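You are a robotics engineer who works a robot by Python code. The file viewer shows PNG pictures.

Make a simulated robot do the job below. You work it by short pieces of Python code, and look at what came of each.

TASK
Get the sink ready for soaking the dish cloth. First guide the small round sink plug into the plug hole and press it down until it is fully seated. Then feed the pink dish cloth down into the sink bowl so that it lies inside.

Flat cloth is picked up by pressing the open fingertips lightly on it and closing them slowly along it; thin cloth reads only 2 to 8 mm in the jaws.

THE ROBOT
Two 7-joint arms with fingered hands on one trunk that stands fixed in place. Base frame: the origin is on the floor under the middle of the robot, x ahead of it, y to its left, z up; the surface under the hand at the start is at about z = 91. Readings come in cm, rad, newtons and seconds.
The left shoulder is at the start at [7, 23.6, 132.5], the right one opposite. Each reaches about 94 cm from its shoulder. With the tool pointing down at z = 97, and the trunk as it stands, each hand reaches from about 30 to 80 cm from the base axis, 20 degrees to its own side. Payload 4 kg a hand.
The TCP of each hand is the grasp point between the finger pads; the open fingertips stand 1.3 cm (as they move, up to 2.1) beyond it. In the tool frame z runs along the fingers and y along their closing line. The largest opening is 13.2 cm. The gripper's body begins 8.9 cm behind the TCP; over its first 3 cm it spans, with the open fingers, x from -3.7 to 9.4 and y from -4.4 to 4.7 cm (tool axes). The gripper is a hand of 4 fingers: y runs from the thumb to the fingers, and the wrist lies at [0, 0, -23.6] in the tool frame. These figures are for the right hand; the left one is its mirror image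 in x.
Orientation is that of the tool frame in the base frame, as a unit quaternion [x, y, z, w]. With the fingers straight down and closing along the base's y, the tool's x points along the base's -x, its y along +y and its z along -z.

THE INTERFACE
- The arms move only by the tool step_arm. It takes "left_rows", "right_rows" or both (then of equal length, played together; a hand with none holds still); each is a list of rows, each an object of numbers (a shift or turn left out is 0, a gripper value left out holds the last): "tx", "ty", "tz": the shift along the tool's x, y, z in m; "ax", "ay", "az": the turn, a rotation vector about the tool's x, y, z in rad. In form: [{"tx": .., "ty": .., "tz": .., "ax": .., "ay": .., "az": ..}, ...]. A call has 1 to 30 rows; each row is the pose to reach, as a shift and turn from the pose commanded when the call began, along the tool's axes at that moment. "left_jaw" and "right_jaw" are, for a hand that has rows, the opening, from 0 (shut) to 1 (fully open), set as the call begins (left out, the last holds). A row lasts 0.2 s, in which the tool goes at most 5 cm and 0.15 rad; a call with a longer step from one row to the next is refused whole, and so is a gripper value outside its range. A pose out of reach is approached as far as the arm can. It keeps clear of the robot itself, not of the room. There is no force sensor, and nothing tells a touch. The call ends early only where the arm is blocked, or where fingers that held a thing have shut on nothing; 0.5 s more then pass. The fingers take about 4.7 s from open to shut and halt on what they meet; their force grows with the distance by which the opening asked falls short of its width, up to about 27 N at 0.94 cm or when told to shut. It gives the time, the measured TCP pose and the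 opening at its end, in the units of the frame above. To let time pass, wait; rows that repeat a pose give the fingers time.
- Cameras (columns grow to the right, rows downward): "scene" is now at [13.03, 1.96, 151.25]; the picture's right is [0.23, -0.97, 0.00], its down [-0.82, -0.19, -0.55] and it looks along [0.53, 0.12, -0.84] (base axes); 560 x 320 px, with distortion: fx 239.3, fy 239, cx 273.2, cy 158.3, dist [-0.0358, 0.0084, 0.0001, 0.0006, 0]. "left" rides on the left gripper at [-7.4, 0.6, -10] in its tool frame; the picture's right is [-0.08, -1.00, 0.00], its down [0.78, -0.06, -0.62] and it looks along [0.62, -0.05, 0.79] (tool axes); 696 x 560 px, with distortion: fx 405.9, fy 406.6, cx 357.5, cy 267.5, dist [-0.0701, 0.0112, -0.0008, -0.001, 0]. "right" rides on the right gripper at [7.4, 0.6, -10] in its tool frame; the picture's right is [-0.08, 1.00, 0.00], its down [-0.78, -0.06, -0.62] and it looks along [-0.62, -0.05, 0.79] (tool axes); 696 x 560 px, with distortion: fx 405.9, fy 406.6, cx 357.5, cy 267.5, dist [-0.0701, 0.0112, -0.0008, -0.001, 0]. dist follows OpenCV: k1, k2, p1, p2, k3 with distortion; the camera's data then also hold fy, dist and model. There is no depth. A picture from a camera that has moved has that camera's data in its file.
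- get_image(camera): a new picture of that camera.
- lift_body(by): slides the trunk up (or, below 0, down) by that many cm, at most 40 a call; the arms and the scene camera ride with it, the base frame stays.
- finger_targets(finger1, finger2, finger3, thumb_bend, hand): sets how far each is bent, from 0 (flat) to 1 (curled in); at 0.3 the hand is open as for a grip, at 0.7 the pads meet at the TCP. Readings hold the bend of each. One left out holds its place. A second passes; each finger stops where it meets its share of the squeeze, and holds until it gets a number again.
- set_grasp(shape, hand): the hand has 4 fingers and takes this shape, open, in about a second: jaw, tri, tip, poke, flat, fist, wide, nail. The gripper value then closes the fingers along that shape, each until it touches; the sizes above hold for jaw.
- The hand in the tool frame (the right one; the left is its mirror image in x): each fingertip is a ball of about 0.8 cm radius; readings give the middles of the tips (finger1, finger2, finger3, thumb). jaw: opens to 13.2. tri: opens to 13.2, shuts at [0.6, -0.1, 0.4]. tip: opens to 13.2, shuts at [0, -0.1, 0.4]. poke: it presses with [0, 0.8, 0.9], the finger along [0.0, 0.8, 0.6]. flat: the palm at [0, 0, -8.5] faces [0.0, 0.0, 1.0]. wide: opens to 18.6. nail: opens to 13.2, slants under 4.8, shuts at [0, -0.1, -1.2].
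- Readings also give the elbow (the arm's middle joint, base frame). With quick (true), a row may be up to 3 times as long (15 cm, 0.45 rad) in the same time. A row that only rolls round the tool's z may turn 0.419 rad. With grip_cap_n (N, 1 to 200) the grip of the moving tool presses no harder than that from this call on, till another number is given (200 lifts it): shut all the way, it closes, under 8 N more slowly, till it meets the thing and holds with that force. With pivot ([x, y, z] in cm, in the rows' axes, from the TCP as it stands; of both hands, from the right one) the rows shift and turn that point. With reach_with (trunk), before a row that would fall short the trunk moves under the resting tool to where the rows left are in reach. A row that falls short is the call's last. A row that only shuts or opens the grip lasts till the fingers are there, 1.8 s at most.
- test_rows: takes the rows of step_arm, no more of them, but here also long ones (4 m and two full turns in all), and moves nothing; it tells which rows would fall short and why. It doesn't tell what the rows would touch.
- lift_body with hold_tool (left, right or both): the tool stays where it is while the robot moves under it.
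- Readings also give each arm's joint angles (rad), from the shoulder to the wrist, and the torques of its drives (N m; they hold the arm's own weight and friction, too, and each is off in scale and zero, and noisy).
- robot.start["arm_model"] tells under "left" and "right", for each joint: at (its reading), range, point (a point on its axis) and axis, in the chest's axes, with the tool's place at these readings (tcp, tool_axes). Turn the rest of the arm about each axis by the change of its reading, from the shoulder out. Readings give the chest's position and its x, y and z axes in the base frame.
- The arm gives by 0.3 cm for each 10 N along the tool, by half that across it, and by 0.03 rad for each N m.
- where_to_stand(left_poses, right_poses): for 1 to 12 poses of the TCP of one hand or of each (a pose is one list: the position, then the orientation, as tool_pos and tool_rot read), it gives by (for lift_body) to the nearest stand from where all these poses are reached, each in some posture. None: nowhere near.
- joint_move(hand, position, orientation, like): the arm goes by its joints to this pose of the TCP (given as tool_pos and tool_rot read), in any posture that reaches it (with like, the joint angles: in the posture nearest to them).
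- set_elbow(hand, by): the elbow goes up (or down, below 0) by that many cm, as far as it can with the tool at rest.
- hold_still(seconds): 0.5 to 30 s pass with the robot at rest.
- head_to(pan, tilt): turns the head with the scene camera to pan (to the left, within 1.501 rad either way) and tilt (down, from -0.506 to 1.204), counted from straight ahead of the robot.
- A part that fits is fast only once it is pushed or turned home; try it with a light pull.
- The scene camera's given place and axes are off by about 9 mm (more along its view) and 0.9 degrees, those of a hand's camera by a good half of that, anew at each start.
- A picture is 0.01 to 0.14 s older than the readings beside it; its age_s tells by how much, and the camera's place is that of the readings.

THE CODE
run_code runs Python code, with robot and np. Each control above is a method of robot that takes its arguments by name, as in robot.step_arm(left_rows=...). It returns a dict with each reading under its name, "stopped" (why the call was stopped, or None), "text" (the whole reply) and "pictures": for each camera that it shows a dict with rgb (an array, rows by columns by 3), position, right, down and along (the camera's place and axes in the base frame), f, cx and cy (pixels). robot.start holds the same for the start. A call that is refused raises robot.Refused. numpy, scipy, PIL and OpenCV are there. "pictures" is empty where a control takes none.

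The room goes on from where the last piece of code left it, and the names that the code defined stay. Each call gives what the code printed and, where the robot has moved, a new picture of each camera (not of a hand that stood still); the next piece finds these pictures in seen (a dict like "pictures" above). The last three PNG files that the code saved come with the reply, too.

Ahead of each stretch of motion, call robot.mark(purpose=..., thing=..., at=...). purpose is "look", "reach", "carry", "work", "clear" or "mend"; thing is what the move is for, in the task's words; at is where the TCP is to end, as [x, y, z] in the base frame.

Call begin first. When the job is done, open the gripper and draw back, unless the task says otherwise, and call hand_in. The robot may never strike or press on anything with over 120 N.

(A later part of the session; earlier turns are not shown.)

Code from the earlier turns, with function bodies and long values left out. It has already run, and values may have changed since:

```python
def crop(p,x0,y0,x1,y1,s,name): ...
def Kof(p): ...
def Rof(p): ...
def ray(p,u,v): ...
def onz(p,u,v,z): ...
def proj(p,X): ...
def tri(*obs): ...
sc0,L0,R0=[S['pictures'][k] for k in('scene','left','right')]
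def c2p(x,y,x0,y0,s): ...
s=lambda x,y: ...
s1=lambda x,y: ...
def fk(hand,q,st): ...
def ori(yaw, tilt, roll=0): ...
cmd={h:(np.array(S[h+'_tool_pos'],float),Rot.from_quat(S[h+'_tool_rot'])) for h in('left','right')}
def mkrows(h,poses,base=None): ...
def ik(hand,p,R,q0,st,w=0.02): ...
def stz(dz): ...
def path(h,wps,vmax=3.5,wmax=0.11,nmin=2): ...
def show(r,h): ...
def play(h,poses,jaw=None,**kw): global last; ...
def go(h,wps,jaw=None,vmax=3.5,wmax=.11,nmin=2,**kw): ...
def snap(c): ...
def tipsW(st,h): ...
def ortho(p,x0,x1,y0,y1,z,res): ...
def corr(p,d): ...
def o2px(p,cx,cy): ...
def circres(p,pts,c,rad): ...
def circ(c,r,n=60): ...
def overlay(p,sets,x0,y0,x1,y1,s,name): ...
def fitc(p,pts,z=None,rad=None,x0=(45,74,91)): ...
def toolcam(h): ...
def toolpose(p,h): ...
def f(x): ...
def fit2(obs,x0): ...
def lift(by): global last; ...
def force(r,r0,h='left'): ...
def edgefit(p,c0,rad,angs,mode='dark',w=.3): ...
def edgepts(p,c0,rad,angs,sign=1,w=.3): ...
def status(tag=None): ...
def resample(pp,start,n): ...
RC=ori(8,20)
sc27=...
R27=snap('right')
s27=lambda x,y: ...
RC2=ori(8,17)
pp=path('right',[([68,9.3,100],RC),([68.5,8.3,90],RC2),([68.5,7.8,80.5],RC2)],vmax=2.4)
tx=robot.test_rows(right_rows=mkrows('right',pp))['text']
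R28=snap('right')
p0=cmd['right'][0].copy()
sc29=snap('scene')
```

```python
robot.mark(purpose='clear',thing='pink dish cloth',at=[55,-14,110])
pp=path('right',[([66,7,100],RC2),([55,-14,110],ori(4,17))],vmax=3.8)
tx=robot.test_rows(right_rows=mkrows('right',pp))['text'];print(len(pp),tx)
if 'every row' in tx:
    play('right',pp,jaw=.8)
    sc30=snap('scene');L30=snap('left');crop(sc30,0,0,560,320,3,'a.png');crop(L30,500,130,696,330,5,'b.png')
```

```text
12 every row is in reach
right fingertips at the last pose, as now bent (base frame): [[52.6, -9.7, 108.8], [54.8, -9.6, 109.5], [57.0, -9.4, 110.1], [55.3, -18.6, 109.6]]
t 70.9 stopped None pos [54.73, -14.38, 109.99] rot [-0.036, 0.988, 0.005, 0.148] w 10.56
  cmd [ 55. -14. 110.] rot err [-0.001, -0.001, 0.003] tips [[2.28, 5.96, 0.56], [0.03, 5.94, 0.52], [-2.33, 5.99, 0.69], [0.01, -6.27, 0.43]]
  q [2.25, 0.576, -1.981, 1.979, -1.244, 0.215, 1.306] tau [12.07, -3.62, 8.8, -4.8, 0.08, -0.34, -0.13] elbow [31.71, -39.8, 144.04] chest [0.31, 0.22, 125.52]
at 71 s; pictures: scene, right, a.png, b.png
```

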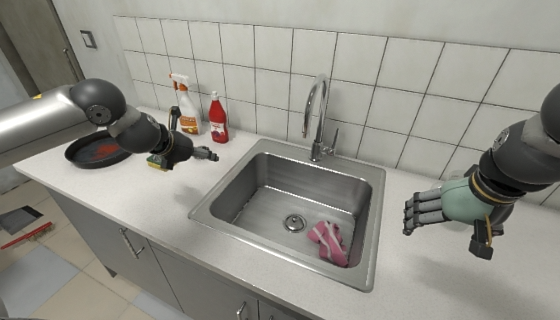

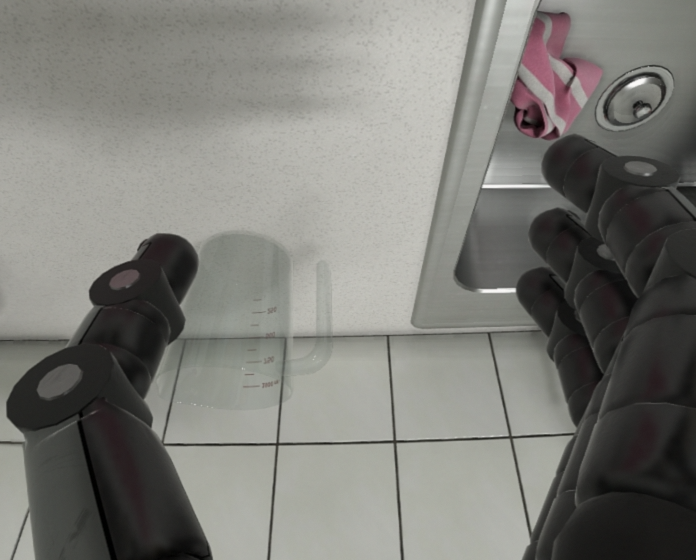

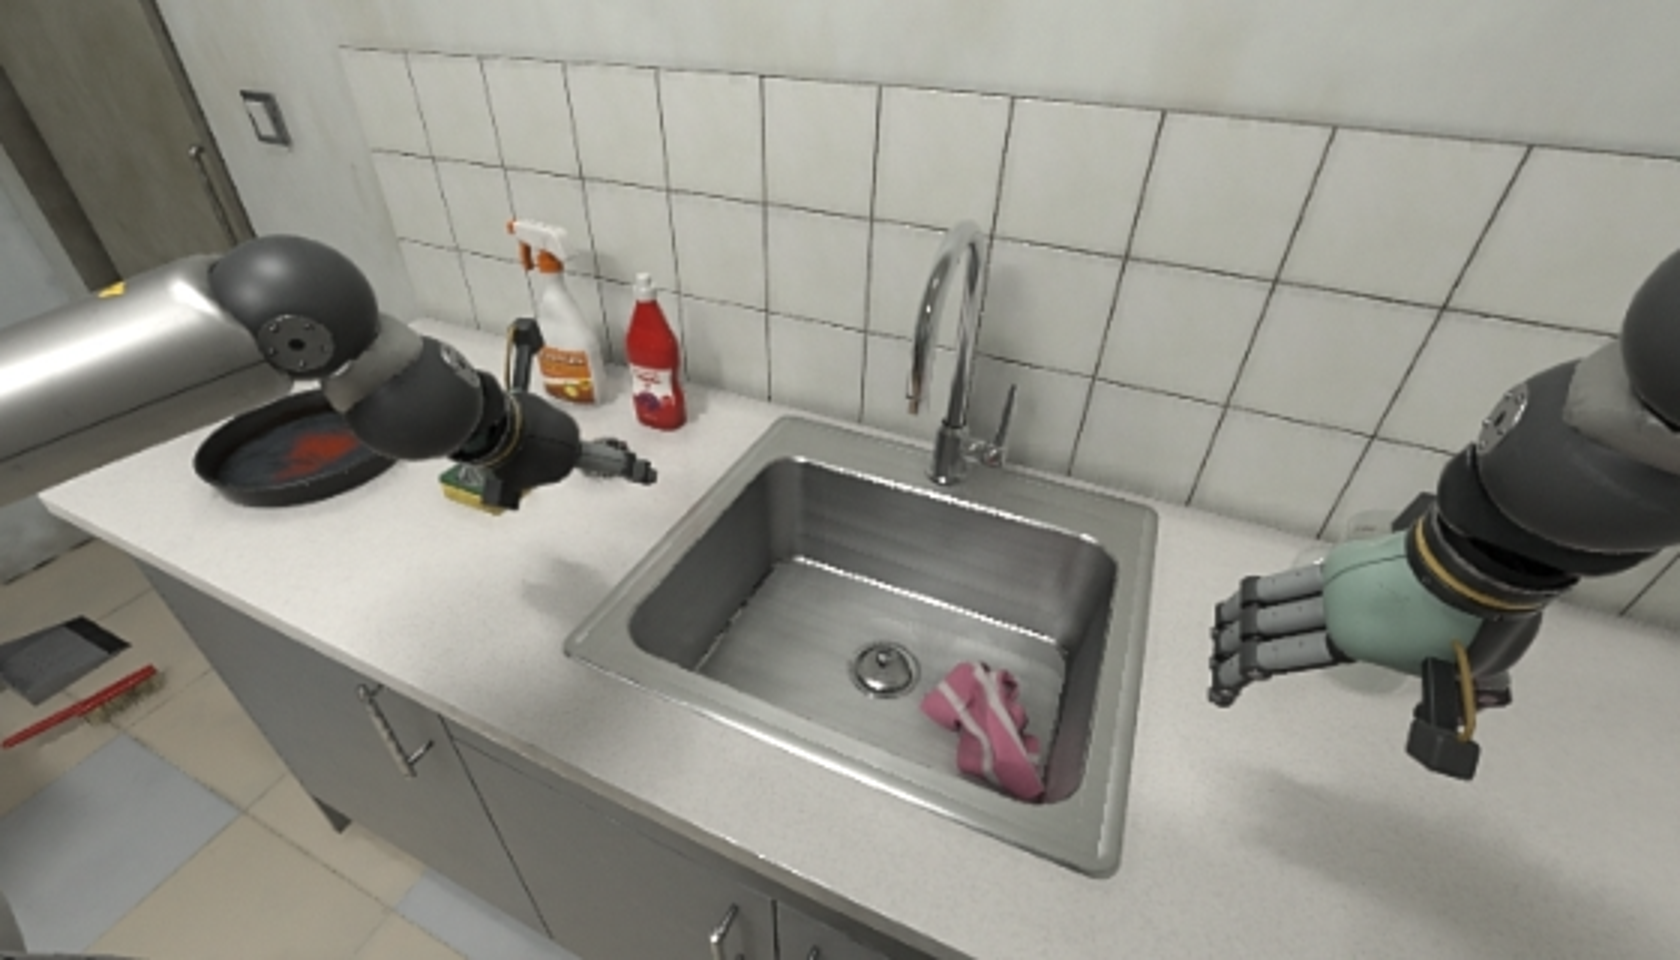

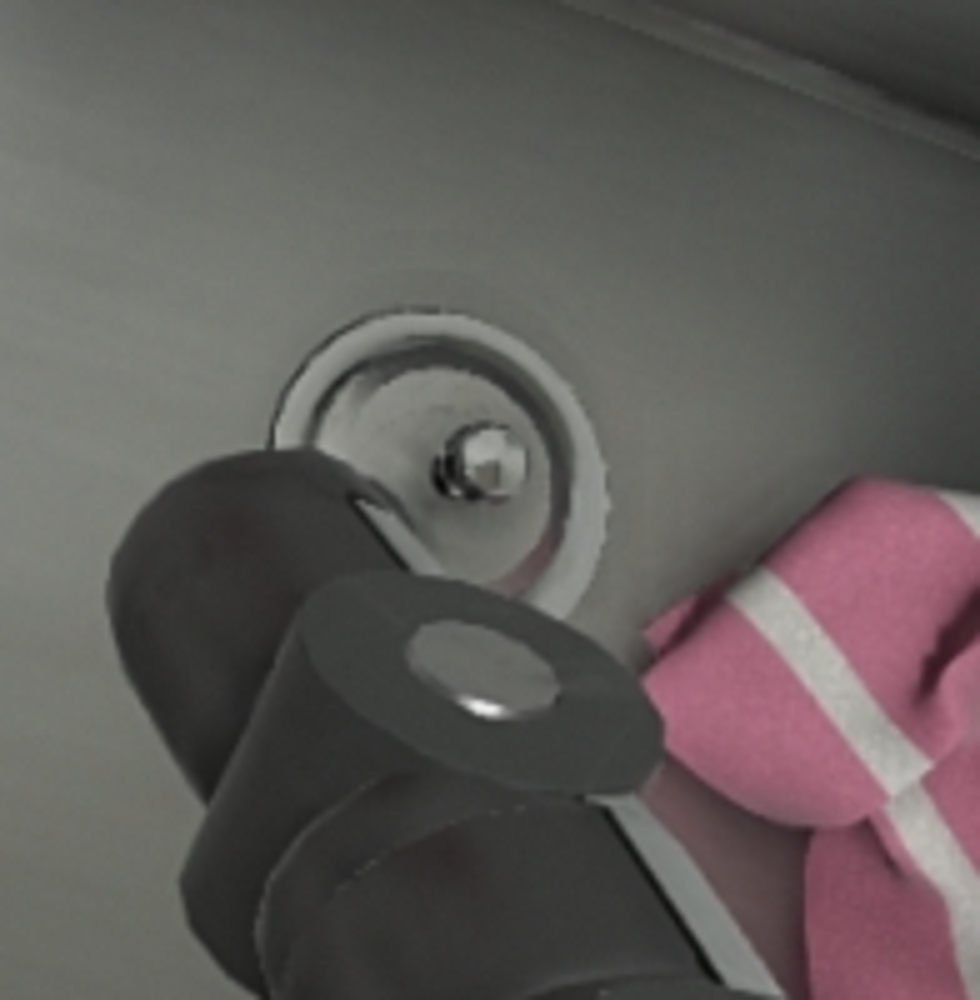

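Request:
hand_in()

```text
Handed in.
```

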